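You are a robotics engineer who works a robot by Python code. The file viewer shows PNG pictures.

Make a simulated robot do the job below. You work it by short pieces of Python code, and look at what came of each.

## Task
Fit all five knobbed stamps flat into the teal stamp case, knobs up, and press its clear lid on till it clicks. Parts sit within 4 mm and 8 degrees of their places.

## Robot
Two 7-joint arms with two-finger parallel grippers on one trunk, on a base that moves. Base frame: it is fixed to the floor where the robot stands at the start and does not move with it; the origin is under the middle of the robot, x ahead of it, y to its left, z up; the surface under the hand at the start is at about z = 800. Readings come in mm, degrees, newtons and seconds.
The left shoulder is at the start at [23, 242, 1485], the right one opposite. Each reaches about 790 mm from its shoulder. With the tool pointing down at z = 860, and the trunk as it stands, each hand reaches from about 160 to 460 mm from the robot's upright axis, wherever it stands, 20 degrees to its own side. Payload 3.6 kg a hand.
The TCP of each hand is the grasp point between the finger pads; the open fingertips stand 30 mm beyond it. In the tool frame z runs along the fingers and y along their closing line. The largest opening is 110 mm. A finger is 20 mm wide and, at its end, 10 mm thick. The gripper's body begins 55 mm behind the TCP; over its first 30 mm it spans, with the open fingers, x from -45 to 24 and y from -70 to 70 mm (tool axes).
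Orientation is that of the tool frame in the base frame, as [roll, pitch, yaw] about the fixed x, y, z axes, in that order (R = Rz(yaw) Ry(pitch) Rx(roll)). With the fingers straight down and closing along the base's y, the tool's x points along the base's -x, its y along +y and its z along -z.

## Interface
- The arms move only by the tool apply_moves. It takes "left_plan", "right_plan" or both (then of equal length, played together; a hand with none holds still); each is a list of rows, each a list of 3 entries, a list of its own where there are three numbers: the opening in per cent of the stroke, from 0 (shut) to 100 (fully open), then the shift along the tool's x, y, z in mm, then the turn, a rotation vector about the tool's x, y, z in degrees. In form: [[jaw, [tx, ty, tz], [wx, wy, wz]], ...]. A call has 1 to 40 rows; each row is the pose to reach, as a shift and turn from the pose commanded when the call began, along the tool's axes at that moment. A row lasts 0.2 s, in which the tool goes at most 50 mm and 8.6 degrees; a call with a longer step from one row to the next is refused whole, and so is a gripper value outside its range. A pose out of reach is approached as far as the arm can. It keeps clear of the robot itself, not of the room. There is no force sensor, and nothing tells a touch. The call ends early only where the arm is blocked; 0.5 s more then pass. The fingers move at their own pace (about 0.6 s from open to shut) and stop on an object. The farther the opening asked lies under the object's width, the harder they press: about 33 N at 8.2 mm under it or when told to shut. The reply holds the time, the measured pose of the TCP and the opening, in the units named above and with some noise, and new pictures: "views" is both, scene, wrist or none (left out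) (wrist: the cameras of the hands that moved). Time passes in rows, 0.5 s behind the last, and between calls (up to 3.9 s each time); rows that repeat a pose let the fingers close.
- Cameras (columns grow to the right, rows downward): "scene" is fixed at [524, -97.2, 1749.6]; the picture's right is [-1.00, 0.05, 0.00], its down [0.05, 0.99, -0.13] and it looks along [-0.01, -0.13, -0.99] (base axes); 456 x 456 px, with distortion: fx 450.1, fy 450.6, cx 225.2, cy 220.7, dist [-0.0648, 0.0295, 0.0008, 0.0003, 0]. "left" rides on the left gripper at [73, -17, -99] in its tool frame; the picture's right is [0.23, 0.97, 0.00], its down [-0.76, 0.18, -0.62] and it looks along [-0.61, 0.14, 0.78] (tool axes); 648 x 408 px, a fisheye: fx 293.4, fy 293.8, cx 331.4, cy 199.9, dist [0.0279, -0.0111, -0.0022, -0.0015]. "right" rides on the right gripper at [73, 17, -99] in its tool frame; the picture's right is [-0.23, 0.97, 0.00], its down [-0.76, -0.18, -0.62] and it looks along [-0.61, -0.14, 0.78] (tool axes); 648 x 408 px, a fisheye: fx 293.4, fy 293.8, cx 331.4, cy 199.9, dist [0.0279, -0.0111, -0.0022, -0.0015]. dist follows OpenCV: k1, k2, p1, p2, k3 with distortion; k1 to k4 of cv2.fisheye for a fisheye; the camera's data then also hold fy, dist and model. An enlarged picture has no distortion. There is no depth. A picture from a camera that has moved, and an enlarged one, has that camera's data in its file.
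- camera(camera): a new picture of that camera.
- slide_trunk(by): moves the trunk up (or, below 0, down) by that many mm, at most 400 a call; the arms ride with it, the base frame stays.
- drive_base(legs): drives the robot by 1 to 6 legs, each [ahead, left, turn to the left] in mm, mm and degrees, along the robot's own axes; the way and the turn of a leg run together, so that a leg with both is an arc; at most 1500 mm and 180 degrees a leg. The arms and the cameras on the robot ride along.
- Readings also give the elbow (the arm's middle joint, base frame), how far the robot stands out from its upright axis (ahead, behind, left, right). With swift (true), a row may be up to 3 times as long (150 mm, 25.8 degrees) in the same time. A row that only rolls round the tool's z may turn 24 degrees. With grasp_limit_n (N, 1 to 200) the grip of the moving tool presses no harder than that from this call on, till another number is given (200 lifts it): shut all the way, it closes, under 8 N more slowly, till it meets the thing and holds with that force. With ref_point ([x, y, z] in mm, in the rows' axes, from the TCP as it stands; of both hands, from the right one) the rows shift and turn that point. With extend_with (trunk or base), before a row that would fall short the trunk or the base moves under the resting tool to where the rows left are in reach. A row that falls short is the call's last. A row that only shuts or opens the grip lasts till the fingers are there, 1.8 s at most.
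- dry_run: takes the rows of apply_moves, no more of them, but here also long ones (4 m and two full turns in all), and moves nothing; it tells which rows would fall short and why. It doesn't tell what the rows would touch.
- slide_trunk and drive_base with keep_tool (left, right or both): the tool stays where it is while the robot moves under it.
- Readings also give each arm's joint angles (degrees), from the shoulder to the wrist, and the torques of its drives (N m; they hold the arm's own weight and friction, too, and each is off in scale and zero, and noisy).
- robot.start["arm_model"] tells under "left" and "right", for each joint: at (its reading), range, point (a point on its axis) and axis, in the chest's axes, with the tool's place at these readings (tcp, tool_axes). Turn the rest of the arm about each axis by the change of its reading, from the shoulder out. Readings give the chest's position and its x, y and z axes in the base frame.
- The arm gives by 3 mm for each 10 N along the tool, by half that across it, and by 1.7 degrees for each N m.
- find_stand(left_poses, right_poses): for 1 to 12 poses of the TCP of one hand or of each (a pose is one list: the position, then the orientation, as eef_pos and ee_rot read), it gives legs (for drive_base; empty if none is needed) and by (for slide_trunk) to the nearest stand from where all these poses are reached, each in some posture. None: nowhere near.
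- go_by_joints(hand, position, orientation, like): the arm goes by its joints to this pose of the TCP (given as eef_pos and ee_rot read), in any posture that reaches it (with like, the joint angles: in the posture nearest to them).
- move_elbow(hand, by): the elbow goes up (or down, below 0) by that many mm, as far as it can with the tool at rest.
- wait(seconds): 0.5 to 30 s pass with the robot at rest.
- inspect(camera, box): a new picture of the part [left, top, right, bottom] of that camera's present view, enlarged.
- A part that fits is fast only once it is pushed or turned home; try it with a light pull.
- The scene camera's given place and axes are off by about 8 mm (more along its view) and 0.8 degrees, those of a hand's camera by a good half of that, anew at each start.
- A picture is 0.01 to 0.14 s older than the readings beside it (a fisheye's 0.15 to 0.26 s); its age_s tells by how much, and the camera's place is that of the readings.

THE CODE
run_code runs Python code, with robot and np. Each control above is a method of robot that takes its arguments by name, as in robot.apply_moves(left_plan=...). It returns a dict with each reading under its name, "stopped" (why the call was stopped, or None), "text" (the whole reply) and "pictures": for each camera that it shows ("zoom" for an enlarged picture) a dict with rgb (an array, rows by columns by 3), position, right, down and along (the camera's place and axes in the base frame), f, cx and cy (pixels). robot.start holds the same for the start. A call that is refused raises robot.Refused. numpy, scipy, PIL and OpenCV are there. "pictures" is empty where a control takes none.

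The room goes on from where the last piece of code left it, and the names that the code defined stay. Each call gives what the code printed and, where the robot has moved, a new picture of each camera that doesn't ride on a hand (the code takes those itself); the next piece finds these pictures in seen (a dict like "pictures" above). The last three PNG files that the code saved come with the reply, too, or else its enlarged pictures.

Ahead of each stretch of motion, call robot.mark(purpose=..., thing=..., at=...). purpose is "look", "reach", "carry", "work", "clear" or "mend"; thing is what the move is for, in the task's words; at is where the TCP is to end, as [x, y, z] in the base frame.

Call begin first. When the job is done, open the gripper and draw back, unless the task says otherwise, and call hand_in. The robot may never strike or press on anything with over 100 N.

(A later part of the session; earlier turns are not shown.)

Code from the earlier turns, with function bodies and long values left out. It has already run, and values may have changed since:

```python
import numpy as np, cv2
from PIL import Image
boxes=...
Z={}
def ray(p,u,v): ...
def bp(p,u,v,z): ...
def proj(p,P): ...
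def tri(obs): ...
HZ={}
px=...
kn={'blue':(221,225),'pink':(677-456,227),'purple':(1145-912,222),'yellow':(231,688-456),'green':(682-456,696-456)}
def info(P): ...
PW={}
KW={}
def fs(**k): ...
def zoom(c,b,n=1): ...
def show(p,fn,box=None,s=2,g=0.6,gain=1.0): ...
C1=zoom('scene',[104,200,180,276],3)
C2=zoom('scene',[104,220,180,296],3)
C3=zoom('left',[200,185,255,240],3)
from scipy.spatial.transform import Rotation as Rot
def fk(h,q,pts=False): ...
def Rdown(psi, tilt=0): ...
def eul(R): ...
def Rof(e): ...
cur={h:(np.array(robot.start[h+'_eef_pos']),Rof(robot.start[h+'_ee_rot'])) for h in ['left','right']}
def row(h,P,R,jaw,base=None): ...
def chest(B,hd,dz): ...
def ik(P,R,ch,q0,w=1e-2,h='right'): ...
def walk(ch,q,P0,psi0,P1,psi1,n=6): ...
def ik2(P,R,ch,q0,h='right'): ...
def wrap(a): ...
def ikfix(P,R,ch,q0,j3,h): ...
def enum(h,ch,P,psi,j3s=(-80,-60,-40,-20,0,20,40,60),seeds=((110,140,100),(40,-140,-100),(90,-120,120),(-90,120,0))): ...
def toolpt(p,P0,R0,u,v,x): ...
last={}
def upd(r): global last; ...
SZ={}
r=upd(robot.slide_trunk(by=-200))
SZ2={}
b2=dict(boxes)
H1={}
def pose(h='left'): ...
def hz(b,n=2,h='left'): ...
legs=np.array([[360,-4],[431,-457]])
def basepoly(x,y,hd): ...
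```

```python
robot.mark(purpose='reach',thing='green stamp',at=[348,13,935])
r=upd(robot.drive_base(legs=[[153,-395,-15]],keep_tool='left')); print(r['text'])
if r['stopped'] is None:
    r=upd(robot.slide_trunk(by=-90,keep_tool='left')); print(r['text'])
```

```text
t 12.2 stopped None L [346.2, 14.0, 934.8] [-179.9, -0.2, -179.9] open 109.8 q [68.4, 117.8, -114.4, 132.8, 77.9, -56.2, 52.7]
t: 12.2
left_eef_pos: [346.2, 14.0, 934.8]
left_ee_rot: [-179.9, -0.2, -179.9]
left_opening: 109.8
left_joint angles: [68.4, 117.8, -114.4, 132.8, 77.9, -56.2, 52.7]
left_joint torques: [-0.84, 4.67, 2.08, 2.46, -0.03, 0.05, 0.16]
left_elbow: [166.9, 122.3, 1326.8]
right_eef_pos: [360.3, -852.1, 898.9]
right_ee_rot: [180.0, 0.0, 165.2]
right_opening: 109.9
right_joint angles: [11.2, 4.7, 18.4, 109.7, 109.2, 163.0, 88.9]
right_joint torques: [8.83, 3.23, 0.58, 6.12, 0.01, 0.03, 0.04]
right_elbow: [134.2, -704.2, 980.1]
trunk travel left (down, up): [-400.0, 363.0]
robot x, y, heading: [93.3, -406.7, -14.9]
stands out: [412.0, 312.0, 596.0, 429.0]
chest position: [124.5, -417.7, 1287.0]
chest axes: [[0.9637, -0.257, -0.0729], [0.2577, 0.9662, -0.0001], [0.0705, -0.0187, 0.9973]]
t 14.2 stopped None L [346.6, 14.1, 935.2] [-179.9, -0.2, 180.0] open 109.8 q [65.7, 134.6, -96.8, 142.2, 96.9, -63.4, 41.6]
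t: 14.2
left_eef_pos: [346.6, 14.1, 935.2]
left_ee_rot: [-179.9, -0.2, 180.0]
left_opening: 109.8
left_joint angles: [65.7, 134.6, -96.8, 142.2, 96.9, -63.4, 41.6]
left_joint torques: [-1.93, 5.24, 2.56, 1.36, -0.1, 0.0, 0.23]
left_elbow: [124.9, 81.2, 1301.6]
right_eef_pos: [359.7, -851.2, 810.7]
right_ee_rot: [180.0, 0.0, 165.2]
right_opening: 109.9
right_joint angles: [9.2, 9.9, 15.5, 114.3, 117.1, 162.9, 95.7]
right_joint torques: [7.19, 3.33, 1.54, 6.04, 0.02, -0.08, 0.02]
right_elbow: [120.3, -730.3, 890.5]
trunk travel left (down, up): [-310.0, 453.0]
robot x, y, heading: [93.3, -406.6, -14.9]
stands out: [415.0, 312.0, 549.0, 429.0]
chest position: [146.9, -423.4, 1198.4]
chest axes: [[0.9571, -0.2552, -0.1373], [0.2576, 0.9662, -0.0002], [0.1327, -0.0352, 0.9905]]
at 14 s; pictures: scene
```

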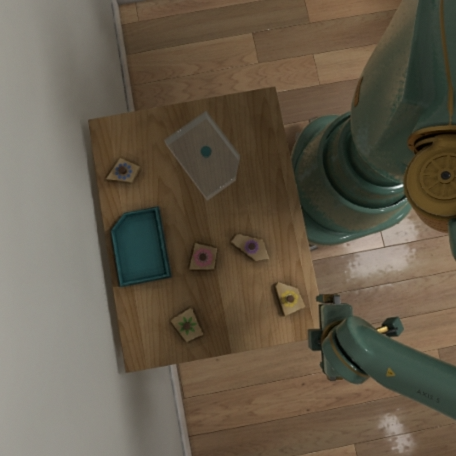

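```python
SZ['lid3']=zoom('scene',[152,105,252,205],2)
print('lid knob',bp(seen['scene'],206,151,857))
def psi_of(R): 
    v=-R[:,0]; return float(np.degrees(np.arctan2(v[1],v[0])))
CMD={'P':pose()[0].copy(),'R':pose()[1].copy(),'psi':psi_of(pose()[1]),'jaw':100.0}
def plan_rows(wps,jaw=None,vmax=45,wmax=8.2,jaw_span=(0,1),blend=25,acc=0.34,Rfix=None):
    # wps: list of (P,psi); returns rows and the last pose
    K=np.array([np.r_[CMD['P'],CMD['psi']]]+[np.r_[P,ps] for P,ps in wps],float)
    sc=np.array([1,1,1,vmax/wmax]); Ks=K*sc
    pts=[Ks[0]]
    for i in range(1,len(Ks)-1):
        a,b,c=Ks[i-1],Ks[i],Ks[i+1]; la=np.linalg.norm(b-a); lc=np.linalg.norm(c-b)
        d=min(blend,la/2,lc/2); p0=b+(a-b)/la*d; p2=b+(c-b)/lc*d
        for t in np.linspace(0,1,9): pts.append((1-t)**2*p0+2*t*(1-t)*b+t*t*p2)
    pts.append(Ks[-1]); pts=np.array(pts)
    D=np.diff(pts,axis=0); seg=np.maximum(np.linalg.norm(D[:,:3],axis=1),np.abs(D[:,3]))+1e-9
    s=np.r_[0,np.cumsum(seg)]; L=s[-1]
    n=1
    while True:
        v=np.minimum(1,np.minimum(np.arange(1,n+1),np.arange(n,0,-1))*acc)*vmax
        if v.sum()>=L: break
        n+=1
    ss=np.cumsum(v)/v.sum()*L
    rows=[];j0=CMD['jaw'];j1=j0 if jaw is None else jaw
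    for x in ss:
        k=np.array([np.interp(x,s,pts[:,i]) for i in range(4)])/sc
        f=np.clip((x/L-jaw_span[0])/(jaw_span[1]-jaw_span[0]),0,1)
        R=Rdown(k[3]) if Rfix is None else Rfix@Rdown(k[3])
        rows.append(row('left',k[:3],R,j0+(j1-j0)*f,base=(CMD['P'],CMD['R'])))
    return rows,dict(P=K[-1,:3].copy(),R=R,psi=float(K[-1,3]),jaw=j1)
def go(wps,jaw=None,dry=True,extra=None,kw={},**k):
    rows,end=plan_rows(wps,jaw,**k)
    if extra: rows+=[[float(j),rows[-1][1],rows[-1][2]] for j in extra]; end['jaw']=extra[-1]
    if dry:
        d=robot.dry_run(left_plan=rows)['text']
        if 'short' in d: print('NOT MOVED',d); return None
    r=upd(robot.apply_moves(left_plan=rows,**kw))
    CMD.update(end)
    P,R=pose(); print(len(rows),'rows; off cmd',np.round(P-CMD['P'],2).tolist(),np.round(Rot.from_matrix(R@CMD['R'].T).as_rotvec(degrees=True),2).tolist(),'chest',r['chest position'])
    if r['stopped']: print(r['text'])
    return r
robot.mark(purpose='reach',thing='green stamp',at=[606,-6,890])
r=go([([606,-6,890],14)],jaw=40)
V=robot.camera(camera='left')['pictures']['left']; show(V,'a.png',s=2,g=.8);
```

```text
lid knob [ 550. -359.  857.]
t 16.3 stopped None L [606.6, -7.5, 890.0] [-179.9, 0.1, -166.2] open 44.1 q [63.6, 86.4, -74.3, 98.5, 109.6, -85.2, 66.1]
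8 rows; off cmd [0.6, -1.5, 0.0] [-0.07, -0.12, -0.2] chest [148.4, -424.2, 1196.1]
at 16 s; pictures: scene, a.png
```

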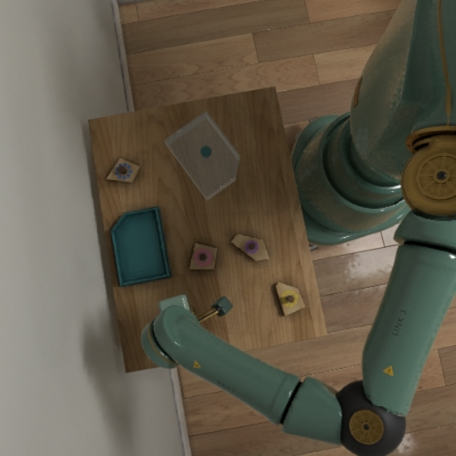

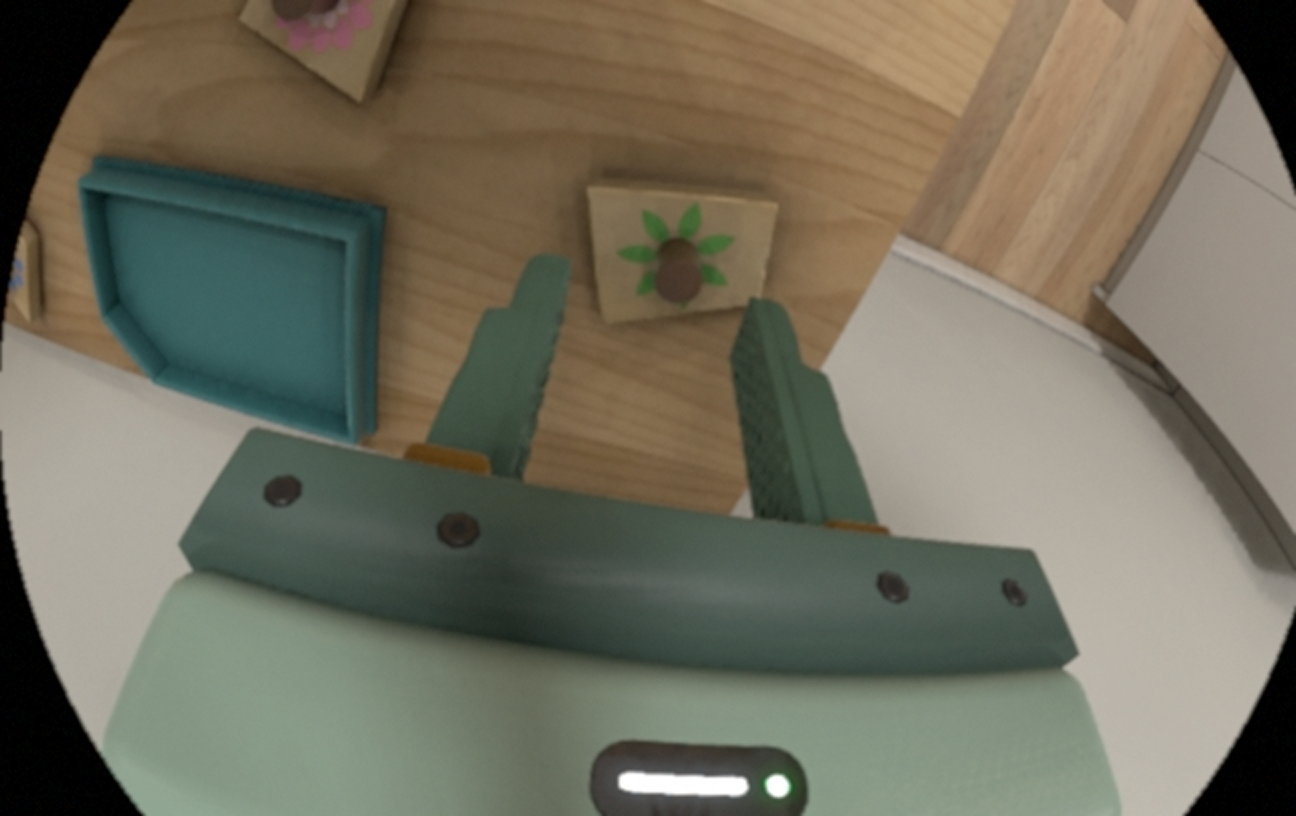

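```python
r=robot.camera(camera='left'); print(r['text'], r.get('left_eef_pos'))
HZ['Lg2']=hz([285,72,395,182],3)
HZ['Lc2a']=hz([115,85,205,175],3); HZ['Lc2b']=hz([115,145,205,235],3); HZ['Lc2c']=hz([30,70,120,160],3); HZ['Lc2d']=hz([35,125,125,215],3)
HZ['Lp2']=hz([115,0,210,60],2)
for k in ['Lg2','Lc2a','Lc2b','Lc2c','Lc2d']: print(k,HZ[k]['f'],HZ[k]['position'].tolist())
show(HZ['Lg2'],'a.png',s=2,g=.8)
Image.fromarray(np.vstack([np.hstack([show(HZ[k],None,s=1,g=.7,gain=1.3) for k in kk]) for kk in [['Lc2c','Lc2a'],['Lc2d','Lc2b']]])).save('b.png')
```

```text
taken None
Lg2 1585.2 [538.4, -40.2, 987.9]
Lc2a 1305.5 [538.4, -40.2, 987.9]
Lc2b 1440.3 [538.4, -40.2, 987.9]
Lc2c 670.5 [538.4, -40.2, 987.9]
Lc2d 836.9 [538.4, -40.2, 987.9]
at 16 s; pictures: a.png, b.png
```

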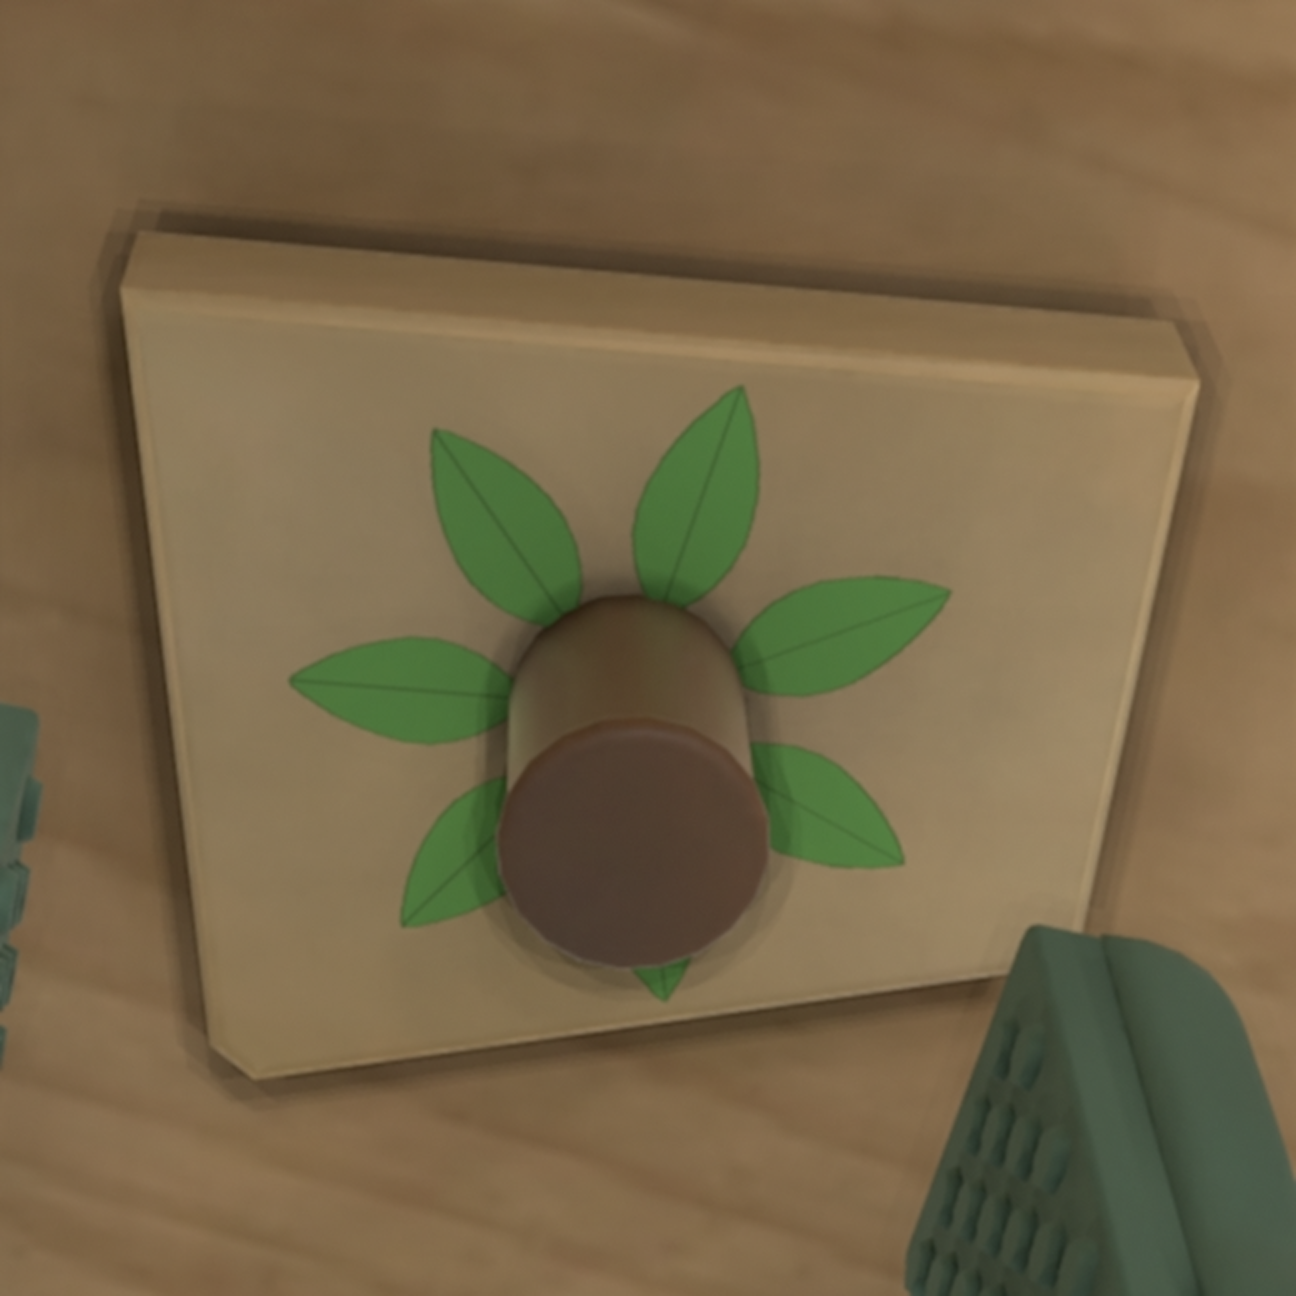

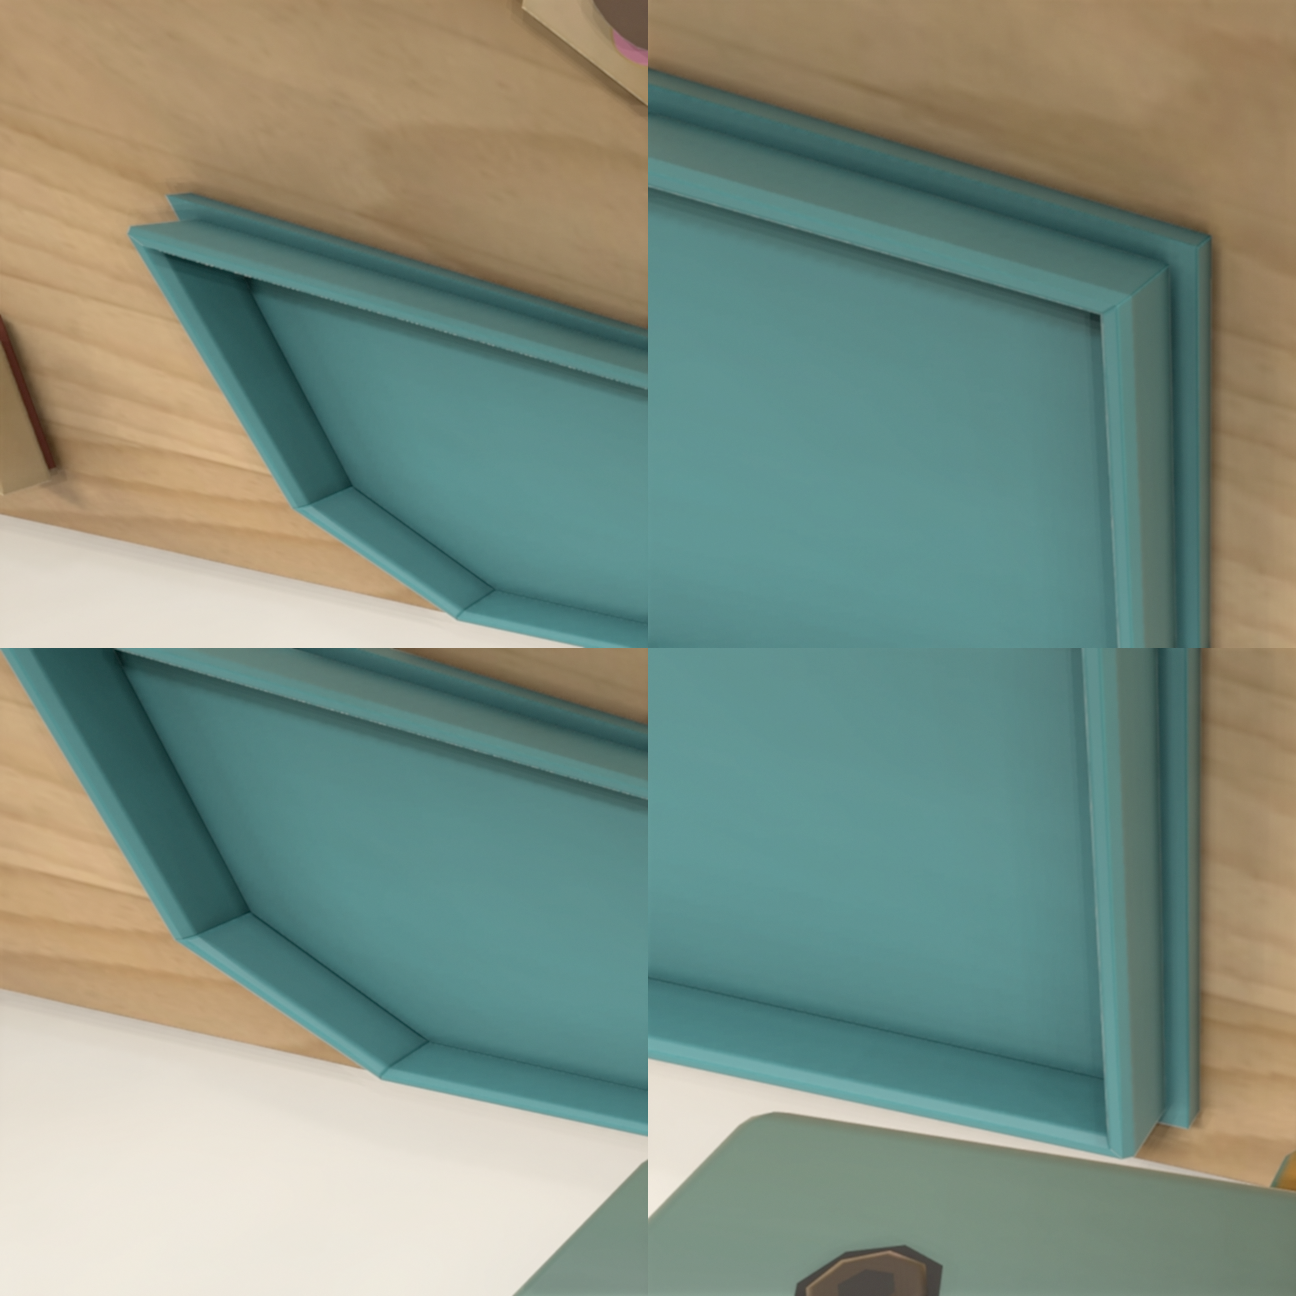

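```python
np.set_printoptions(precision=2,suppress=True,linewidth=160)
def rv(v): return cv2.Rodrigues(np.radians(np.asarray(v,float)))[0]
PR={}; PRI={}
def par(n,v,s=None):
    PR[n]=np.atleast_1d(np.array(v,float)); 
    if s is not None: PRI[n]=(PR[n].copy(),np.ones(len(PR[n]))*np.array(s,float))
par('cam_scene',np.zeros(6),[6,6,10,.6,.6,.6]); par('cam_left',np.zeros(6),[3,3,4,.4,.4,.4]); par('cam_right',np.zeros(6),[3,3,4,.4,.4,.4])
IM={}
def reg(name,p,stop=None):
    p['cam']=p.get('hand','scene'); p['stop']=stop; p['Rn']=np.stack([p['right'],p['down'],p['along']],1).astype(float)
    U,_,Vt=np.linalg.svd(p['Rn']); p['Rn']=U@Vt
    if stop and 'stop_'+stop not in PR: par('stop_'+stop,np.zeros(6),[.3,.3,.3,.08,.08,.08])
    IM[name]=p
def camof(p,Q=None):
    Q=Q or PR; d=Q['cam_'+p['cam']]; R=p['Rn']@rv(d[3:]); o=p['position']+p['Rn']@d[:3]
    if p['stop']:
        s=Q['stop_'+p['stop']]; W=rv(s[3:]); T=p['pose'][0]; R=W@R; o=T+W@(o-T)+s[:3]
    return o,R
def corr(p):
    o,R=camof(p); q=dict(p); q.update(position=o,right=R[:,0],down=R[:,1],along=R[:,2]); return q
for k in SZ: reg('S'+k,SZ[k])
for k in Z: reg('Z'+k,Z[k])
HZ['Lc3']=C3
for k in HZ:
    st={'Ly1':'L1','Lfr':'L1','Llid1':'L1','Rp1':'R1'}.get(k,'L2' if '2' in k else k[0]+'0'); reg(k,HZ[k],st)
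par('z0',801,5); par('zs',11.5,3); par('zb',2.5,2); par('zk',32,4); par('rk',7.4,1)
# stamps: edges as (normal angle, distance) about the knob; poses (x,y,theta)
for k in PW:
    P=PW[k]-KW[k]; Ed=np.roll(P,-1,0)-P; a=np.arctan2(Ed[:,1],Ed[:,0])+np.pi/2
    n=np.stack([np.cos(a),np.sin(a)],1); par('ang_'+k,np.degrees(a),8); par('dist_'+k,(n*P).sum(1),2); par('pose_'+k+'0',[*KW[k],0],[20,20,1e-3])
# case: frame at the middle of the inner rectangle, x across (to the wall), y along
par('pose_case0',[697,-175,7.9],[20,20,3]); par('cdim',[95,138,27.5],[3,3,3]); par('cprof',[4,18,4,8,1,4],[2,3,1,2,.5,1.5]) # floor, rim, wall, flange out, chamfer, flange top
def lines(obj,Q):
    if obj=='case':
        W,L,c=Q['cdim']; return np.radians([-90,180,90,0,-45]),np.array([L/2,W/2,L/2,W/2,(W/2+L/2-c)/np.sqrt(2)])
    return np.radians(Q['ang_'+obj]),Q['dist_'+obj]
def verts(obj,Q,off=0):
    a,d=lines(obj,Q); d=d+off; a0=np.roll(a,1); d0=np.roll(d,1); det=np.cos(a0)*np.sin(a)-np.sin(a0)*np.cos(a)
    return np.stack([(d0*np.sin(a)-d*np.sin(a0))/det,(d*np.cos(a0)-d0*np.cos(a))/det],1)
HELD={}
def frame(ps,Q):
    # object frame (origin at its underside) in the world
    v=Q['pose_'+ps]
    if len(v)==3: 
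        z=Q['z0'][0]+(Q['cprof'][0] if ps.endswith('in') else 0)
        return rv([0,0,v[2]]),np.array([v[0],v[1],z])
    return rv([v[4],v[5],0])@rv([0,0,v[2]]),np.array([v[0],v[1],v[3]])
def mpoint(obj,ps,kind,i,Q):
    R,t=frame(ps,Q)
    if kind=='knob': x=[0,0,Q['zk'][0]]
    elif kind=='top': x=[*verts(obj,Q)[i],Q['zs'][0]]
    elif kind=='bot': x=[*verts(obj,Q)[i],Q['zb'][0]]
    elif kind=='rim': x=[*verts(obj,Q,Q['cprof'][2]-.5)[i],Q['cprof'][1]-.5]
    elif kind=='floor': x=[*verts(obj,Q)[i],Q['cprof'][0]]
    elif kind=='flange': x=[*verts(obj,Q,Q['cprof'][3])[i],Q['cprof'][5]]
    return R@np.array(x)+t
PTS=[]
def addpt(im,obj,ps,kind,i,u,v,s=0.4): PTS.append((im,obj,ps,kind,i,u,v,s))
for k in px:
    for i,(u,v) in enumerate(px[k]): addpt('Z'+k,k,k+'0','top',i,u,v,.6)
    addpt('Z'+k,k,k+'0','knob',0,*kn[k],.3)
for i,u,v in [(0,60.5,145),(1,599.5,192),(3,128,539.5),(4,105,522.5)]: addpt('Lg2','green','green0','top',i,u,v)
addpt('Lg2','green','green0','knob',0,316.5,421.5,.2); addpt('Lg2','green','green0','bot',0,70,115); addpt('Lg2','green','green0','bot',1,585,161)
for i,u,v in [(0,175,267),(1,435,233),(2,468,360),(3,270,428),(4,255,423)]: addpt('Lg','green','green0','top',i,u,v,.6)
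addpt('Lg','green','green0','knob',0,318,376)
for i,u,v in [(0,164,362),(1,351,279),(2,359,352)]: addpt('Rg','green','green0','top',i,u,v,.8)
addpt('Rg','green','green0','knob',0,297,389,.6)
for i,u,v in [(0,180,420),(1,268,240),(4,508,447),(5,218,454)]: addpt('Ly','yellow','yellow0','top',i,u,v,.6)
addpt('Ly','yellow','yellow0','knob',0,341,377); addpt('Ly1','yellow','yellow0','knob',0,329,399,.2)
for i,u,v in [(4,565,452),(5,192,461),(1,232,213)]: addpt('Ly1','yellow','yellow0','top',i,u,v)
addpt('Ry','yellow','yellow0','knob',0,308,388,.6); addpt('Ry','yellow','yellow0','top',4,363,394,.8); addpt('Ry','yellow','yellow0','top',5,162,486,.8)
addpt('Rp','purple','purple0','knob',0,322,393); addpt('Lc','pink','pink0','knob',0,314,214)
for i,(u,v) in enumerate([(285,137),(603,78),(717,727),(246,817),(163,298)]): addpt('Zcase','case','case0','rim',i,u/2,v/2,.7)
for i,(u,v) in [(1,(620,70)),(2,(739,741)),(3,(246,836))]: addpt('Zcase','case','case0','flange',i,u/2,v/2,.7)
for im,kind,i,u,v in [('Lc2c','rim',1,131,232),('Lc2c','rim',0,298,508),('Lc2c','rim',4,458,618),('Lc2a','rim',2,482,298),('Lc2b','rim',3,477,508),('Lc2c','floor',0,353,486),('Lc2c','floor',4,495,589),('Lc2a','flange',2,556,243),('Lc2c','flange',1,168,196),('Lc2b','flange',3,543,478),('Lc3','rim',2,408,222),('Lc3','flange',2,439,175),('Lc3','flange',3,492,521)]: addpt(im,'case','case0',kind,i,u,v,.6)
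EDG={}
def profile(obj,kind,Q):
    if obj=='case':
        zf,zr,w,fo,c,ft=Q['cprof']
        return {'in':[(0,zr-c),(c,zr)],'out':[(w,zr-c),(w-c,zr)],'floor':[(0,zf)],'fltop':[(fo,ft)],'flbot':[(fo,0)]}[kind]
    return {'top':[(0,Q['zs'][0]),(-1,Q['zs'][0]+1)],'bot':[(0,Q['zb'][0])]}[kind]
def edge_res(key,E_,Q,cams):
    im,obj,ps,kind,i=key; o,Rc=cams[im]; R,t=frame(ps,Q); a,d=lines(obj,Q); a=a[i]; d=d[i]
    ol=R.T@(o-t); dl=E_['d']@(R.T@Rc).T; n=np.array([np.cos(a),np.sin(a)])
    on=ol[:2]@n-d; sl=(dl[:,:2]@n)/dl[:,2]; sg=-1 if kind=='in' else 1
    rr=[sg*(on+sl*(z-ol[2])-off) for off,z in profile(obj,kind,Q)]
    return np.min(rr,0)/np.sqrt(1+sl*sl)
EXTRA=[]
def resid(Q,pts=True,keys=None):
    out=[]; cams={}
    def cam(im):
        if im not in cams: cams[im]=camof(IM[im],Q)
        return cams[im]
    if pts:
      for im,obj,ps,kind,i,u,v,s in PTS:
        p=IM[im]; o,R=cam(im); X=R.T@(mpoint(obj,ps,kind,i,Q)-o)
        out.append(np.array([X[0]/X[2]-(u-p['cx'])/p['f'],X[1]/X[2]-(v-p['cy'])/p['f']])*X[2]**2/np.linalg.norm(X)/s)
    for key in (keys if keys is not None else EDG):
        cam(key[0]); out.append(edge_res(key,EDG[key],Q,cams)/EDG[key]['s'])
    if pts:
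        for f in EXTRA: out.append(f(Q))
    return out
def solve(free=None,pts=True,keys=None,quiet=False):
    free=free or list(PR); idx=np.cumsum([0]+[len(PR[n]) for n in free]); x0=np.concatenate([PR[n] for n in free])
    def un(x):
        Q=dict(PR)
        for j,n in enumerate(free): Q[n]=x[idx[j]:idx[j+1]]
        return Q
    def f(dx):
        Q=un(x0+dx); r=np.concatenate(resid(Q,pts,keys)); r=np.sign(r)*np.sqrt(2*4*(np.sqrt(1+r*r/4)-1))
        return np.concatenate([r]+[(Q[n]-PRI[n][0])/PRI[n][1] for n in free if n in PRI])
    dx=np.zeros(len(x0)); r=f(dx); lam=1e-6
    for it in range(12):
        J=np.stack([(f(dx+1e-4*e)-r)/1e-4 for e in np.eye(len(x0))],1); Hh=J.T@J
        for _ in range(8):
            st=-np.linalg.solve(Hh+lam*np.diag(np.diag(Hh))+1e-9*np.eye(len(x0)),J.T@r); r2=f(dx+st)
            if r2@r2<=r@r: break
            lam*=30
        gain=r@r-r2@r2; dx=dx+st; r=r2; lam=max(lam/30,1e-9)
        if gain<0.02: break
    PR.update({n:v.copy() for n,v in un(x0+dx).items()})
    sd=np.sqrt(np.diag(np.linalg.inv(Hh+1e-9*np.eye(len(x0))))); SD={n:sd[idx[j]:idx[j+1]] for j,n in enumerate(free)}
    if not quiet: print('it',it,'chi2',round(r@r,1),'n',len(r))
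    return SD
import time; t0=time.time(); SD=solve(); print(time.time()-t0)
def rep(SD,names=None):
    for n in names or SD:
        print(n,PR[n],'+-',SD[n])
rep(SD,[n for n in SD if not n.startswith(('ang','dist'))])
for p_,r_ in zip(PTS,resid(PR)):
    if np.abs(r_).max()>2: print(p_,r_*p_[-1])
```

```text
it 7 chi2 39.1 n 290
15.029139041900635
cam_scene [-0.94  2.08 -8.78 -0.37 -0.16 -0.77] +- [4.73 4.72 3.12 0.3  0.3  0.14]
cam_left [ 1.67  0.06  0.23 -0.03  0.16 -0.03] +- [1.97 2.08 2.41 0.12 0.13 0.16]
cam_right [-1.31 -1.26 -3.07  0.11  0.15 -0.29] +- [2.33 2.33 2.9  0.26 0.22 0.23]
stop_L0 [ 0.03  0.07  0.    0.02 -0.01  0.03] +- [0.28 0.29 0.3  0.07 0.07 0.07]
stop_R0 [-0.02 -0.01  0.01 -0.    0.    0.01] +- [0.3  0.3  0.3  0.08 0.08 0.08]
stop_L1 [ 0.09  0.    0.04 -0.01 -0.01  0.  ] +- [0.28 0.28 0.29 0.08 0.08 0.08]
stop_R1 [0. 0. 0. 0. 0. 0.] +- [0.3  0.3  0.3  0.08 0.08 0.08]
stop_L2 [-0.1  -0.08 -0.04 -0.02  0.02 -0.02] +- [0.3  0.29 0.29 0.08 0.08 0.07]
z0 [797.63] +- [2.58]
zs [12.32] +- [1.07]
zb [2.41] +- [1.28]
zk [30.7] +- [1.1]
rk [7.4] +- [1.]
pose_blue0 [ 737.2  -327.11    0.  ] +- [2.73 2.49 0.  ]
pose_pink0 [ 570.66 -135.98    0.  ] +- [2.24 2.04 0.  ]
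pose_purple0 [ 468.54 -154.53    0.  ] +- [2.22 2.04 0.  ]
pose_yellow0 [394.03 -43.89   0.  ] +- [2.1  1.96 0.  ]
pose_green0 [608.13   3.28  -0.  ] +- [2.07 1.89 0.  ]
pose_case0 [ 705.76 -164.73    8.57] +- [2.45 2.13 0.19]
cdim [ 95.67 139.16  28.38] +- [1.29 1.32 0.47]
cprof [ 4.58 17.23  4.41  7.8   1.    3.59] +- [1.15 1.04 0.64 0.66 0.5  0.99]
at 16 s; pictures: none, as the robot has not moved
```

```python
from scipy.ndimage import map_coordinates, gaussian_filter1d
Ms=[(p['pose'][1].T@(p['position']-p['pose'][0]),p['pose'][1].T@p['Rn']) for p in [IM['Ly'],IM['Ly1'],IM['Lg2']]]
print([m[0] for m in Ms])
Mt=np.mean([m[0] for m in Ms],0); MR=Rot.from_matrix([m[1] for m in Ms]).mean().as_matrix()
par('fing',[10,30,0],[.6,.5,.7])
FP=[('Lfr',1,1,172,163),('Lfr',1,-1,98,303),('Ly1',-1,1,188,254),('Ly1',-1,-1,192,436),('Lg2',1,1,514,462.5),('Lg2',1,-1,453,631),('Lg2',-1,1,19,355.5)]
def fres(Q):
    d=Q['cam_left']; R=MR@rv(d[3:]); o=Mt+MR@d[:3]; w,zt,yo=Q['fing']; out=[]
    for im,sy,sx,u,v in FP:
        p=IM[im]; X=R.T@(np.array([sx*w,sy*(p['open']/2+yo),zt])-o)
        out+=list(np.array([X[0]/X[2]-(u-p['cx'])/p['f'],X[1]/X[2]-(v-p['cy'])/p['f']])*X[2]**2/np.linalg.norm(X)/.3)
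    return np.array(out)
EXTRA[:]=[fres]
SD=solve(); rep(SD,['cam_scene','cam_left','z0','fing','pose_green0','pose_case0']); print(fres(PR)*.3)
def prj(p,X):
    o,R=camof(p); Y=(np.atleast_2d(X)-o)@R; return np.stack([Y[:,0]/Y[:,2]*p['f']+p['cx'],Y[:,1]/Y[:,2]*p['f']+p['cy']],1),Y[:,2]
def chan(p,mode):
    if mode not in p.setdefault('_c',{}):
        a=np.asarray(p['rgb'],np.float32)
        p['_c'][mode]={'lum':a.mean(2),'teal':(a[...,1]+a[...,2])/2-a[...,0],'red':a[...,0]}[mode]
    return p['_c'][mode]
def measure(im,obj,ps,kind,i,win=1.0,mode=None,pol=None,mask=None,ming=None,step=2.0,margin=1.5,sig=None):
    p=IM[im]; R,t=frame(ps,PR); o,Rc=camof(p); a,d=lines(obj,PR); n=np.array([np.cos(a[i]),np.sin(a[i]),0]); ol=R.T@(o-t)
    pf=profile(obj,kind,PR); on=ol@n-d[i]; sg=-1 if kind=='in' else 1
    # the profile point that makes the outline
    j=int(np.argmax([sg*(sg*0+(off*(1 if kind!='in' else 1))-on)/(ol[2]-z) for off,z in pf])); off,z=pf[j]
    V=verts(obj,PR,off); A=np.r_[V[i],z]; B=np.r_[V[(i+1)%len(V)],z]; L=np.linalg.norm(B-A); e=(B-A)/L
    mg=min(margin,L*.3); ns=max(1,int((L-2*mg)/step)); ds=(L-2*mg)/ns; Cc=A+np.outer(mg+ds*(np.arange(ns)+.5),e)
    img=chan(p,mode); Hh,Ww=img.shape; got=[]
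    for c in Cc:
        uv,dep=prj(p,np.array([c,c+e*ds/2,c+n])@R.T+t)
        if dep.min()<=0: continue
        tv=uv[1]-uv[0]; nv=np.array([-tv[1],tv[0]])/np.linalg.norm(tv); nv*=np.sign(nv@(uv[2]-uv[0]))
        ppm=abs(nv@(uv[2]-uv[0])); w=max(win*ppm,2.5); xs=np.arange(-w-4,w+4.01,.25)
        G=uv[0]+xs[:,None,None]*nv+np.linspace(-1,1,9)[None,:,None]*tv
        if G.min()<1 or G[...,0].max()>Ww-2 or G[...,1].max()>Hh-2: continue
        if mask is not None and mask[np.round(G[...,1]).astype(int),np.round(G[...,0]).astype(int)].any(): continue
        pr=map_coordinates(img,[G[...,1],G[...,0]],order=1).mean(1)
        g=gaussian_filter1d(pr,4,order=2)*16 if pol==0 else pol*gaussian_filter1d(pr,3,order=1)*4
        g2=np.where(np.abs(xs)<=w,g,-1e9); k=int(np.argmax(g2))
        if abs(xs[k])>w-.3 or g[k]<(ming if ming is not None else (.25 if pol==0 else 1.5)): continue
        dx=.25*.5*(g[k-1]-g[k+1])/(g[k-1]-2*g[k]+g[k+1]); got.append([*(uv[0]+(xs[k]+dx)*nv),(xs[k]+dx)/ppm,ppm,c@e])
    key=(im,obj,ps,kind,i); EDG.pop(key,None)
    if len(got)<(1 if ns<3 else 3): return None
    g=np.array(got)
    if len(g)>=4:
        best=None
        for a_ in range(len(g)):
            for b_ in range(a_+2,len(g)):
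                sl=(g[b_,2]-g[a_,2])/(g[b_,4]-g[a_,4])
                if abs(sl)>.08: continue
                ok=np.abs(g[:,2]-g[a_,2]-sl*(g[:,4]-g[a_,4]))<np.maximum(.08,.5/g[:,3])
                if best is None or ok.sum()>best.sum(): best=ok
        if best is None or best.sum()<3: return None
        g=g[best]
    # two points stand for the fitted line
    if len(g)>=3:
        m=g[:,:2].mean(0); u_=np.linalg.svd(g[:,:2]-m)[2][0]; sd=((g[:,:2]-m)@u_).std(); uv=np.array([m-u_*sd,m+u_*sd])
    else: uv=g[:,:2]
    s=sig or np.hypot(.08,.3/g[:,3].mean())*(1 if len(g)>5 else 1.6)
    EDG[key]=dict(d=np.c_[(uv[:,0]-p['cx'])/p['f'],(uv[:,1]-p['cy'])/p['f'],np.ones(len(uv))],s=s,uv=g[:,:2])
    return g[:,2].mean()
def facing(im,obj,ps,i,off=0):
    R,t=frame(ps,PR); o,_=camof(IM[im]); a,d=lines(obj,PR); ol=R.T@(o-t); return (ol[0]*np.cos(a[i])+ol[1]*np.sin(a[i])-d[i]-off)/ol[2]
def fingmask(p):
    a=np.asarray(p['rgb'],np.float32); m=(a[...,1]>a[...,0]*1.08)&(a[...,1]>a[...,2]*1.06)&(a[...,0]>a[...,1]*.55)
    return cv2.dilate(cv2.morphologyEx(m.astype(np.uint8),cv2.MORPH_OPEN,np.ones((5,5))),np.ones((7,7)))>0
def meas_stamp(im,obj,ps,win=1.0,mask=None,skip=(),bot=True):
    for i in range(len(lines(obj,PR)[0])):
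        for kd in ('top','bot'): EDG.pop((im,obj,ps,kd,i),None)
        if i in skip: continue
        fc=facing(im,obj,ps,i)
        if fc<0.0: measure(im,obj,ps,'top',i,win,'red',-1,mask)
        elif bot: measure(im,obj,ps,'bot',i,win,'red',-1,mask)
def meas_case(im,ps,win=1.0,mask=None,kinds=('in','out','floor','fltop','flbot')):
    for i in range(5):
        for kd in ('in','out','floor','fltop','flbot'): EDG.pop((im,'case',ps,kd,i),None)
        fc=facing(im,'case',ps,i); zf,zr,w,fo,c,ft=PR['cprof']
        if fc>0.02 and 'in' in kinds: measure(im,'case',ps,'in',i,win,'lum',1,mask)
        if fc<-0.25 and 'floor' in kinds: measure(im,'case',ps,'floor',i,win,'lum',0,mask)
        if fc<-(fo-w)/(zr-c-ft)-.08 and 'out' in kinds: measure(im,'case',ps,'out',i,win,'teal',-1,mask)
        if -.15<fc<0.0 and 'fltop' in kinds: measure(im,'case',ps,'fltop',i,win,'teal',-1,mask)
        if fc>0.03 and 'flbot' in kinds: measure(im,'case',ps,'flbot',i,win,'teal',-1,mask)
def overlay(im,s=1,g=.7,objs=(),gain=1.1):
    p=IM[im]; a=show(p,None,s=s,g=g,gain=gain).copy()
    for obj,ps,off,z,col in objs:
        R,t=frame(ps,PR); V=verts(obj,PR,off); uv,dep=prj(p,np.c_[V,np.full(len(V),z)]@R.T+t)
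        if dep.min()>0: cv2.polylines(a,[np.round(((uv+.5)*s-.5)*16).astype(np.int32)],True,col,1,cv2.LINE_AA,4)
    for key,E_ in EDG.items():
        if key[0]==im:
            for u,v in E_['uv']: cv2.circle(a,(int(((u+.5)*s-.5)*16),int(((v+.5)*s-.5)*16)),24,(255,0,0),-1,cv2.LINE_AA,4)
    return a
def grid(ims,fn,nc=2):
    h=max(a.shape[0] for a in ims); w=max(a.shape[1] for a in ims); nr=-(-len(ims)//nc); o=np.zeros((h*nr,w*nc,3),np.uint8)
    for j,a in enumerate(ims): o[j//nc*h:j//nc*h+a.shape[0],j%nc*w:j%nc*w+a.shape[1]]=a
    Image.fromarray(o).save(fn)
def meas_all(win):
    for k in PW: meas_stamp('S'+k,k,k+'0',win)
    for im,k in [('Lg2','green'),('Lg','green'),('Rg','green'),('Ly','yellow'),('Ly1','yellow'),('Ry','yellow'),('Rp','purple'),('Rp1','purple'),('Lc','pink'),('Lp2','pink')]:
        meas_stamp(im,k,k+'0',win,fingmask(IM[im]))
    for im in ['Scase1','Scase2','Lc2a','Lc2b','Lc2c','Lc2d','Lc3']: meas_case(im,'case0',win)
meas_all(1.2); print(len(EDG))
grid([overlay(k) for k in ['Lg2','Ly1','Lc2a','Lc2b']],'a.png'); grid([overlay(k) for k in ['Lc2c','Lc2d','Lc3','Lp2']],'b.png')
grid([overlay(k) for k in ['Sblue','Spink','Spurple','Syellow','Sgreen','Scase1']],'c.png',3)
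```

```text
[array([ 73.47, -16.36, -98.63]), array([ 73.87, -16.46, -98.13]), array([ 73.86, -15.66, -98.  ])]
it 3 chi2 43.4 n 307
cam_scene [ -0.99   1.38 -10.89  -0.34  -0.21  -0.75] +- [4.69 4.64 2.17 0.29 0.28 0.11]
cam_left [ 0.41  1.53 -0.86 -0.06  0.17  0.02] +- [0.36 0.46 1.   0.11 0.12 0.11]
z0 [799.18] +- [1.5]
fing [ 9.62 30.08  0.69] +- [0.14 0.49 0.29]
pose_green0 [609.15   2.39  -0.  ] +- [0.69 0.44 0.  ]
pose_case0 [ 706.85 -165.78    8.55] +- [0.96 0.65 0.17]
[-0.02  0.09 -0.09  0.09 -0.03 -0.12 -0.15 -0.02  0.07 -0.03 -0.08 -0.05  0.25  0.08]
103
at 16 s; pictures: a.png, b.png, c.png
```

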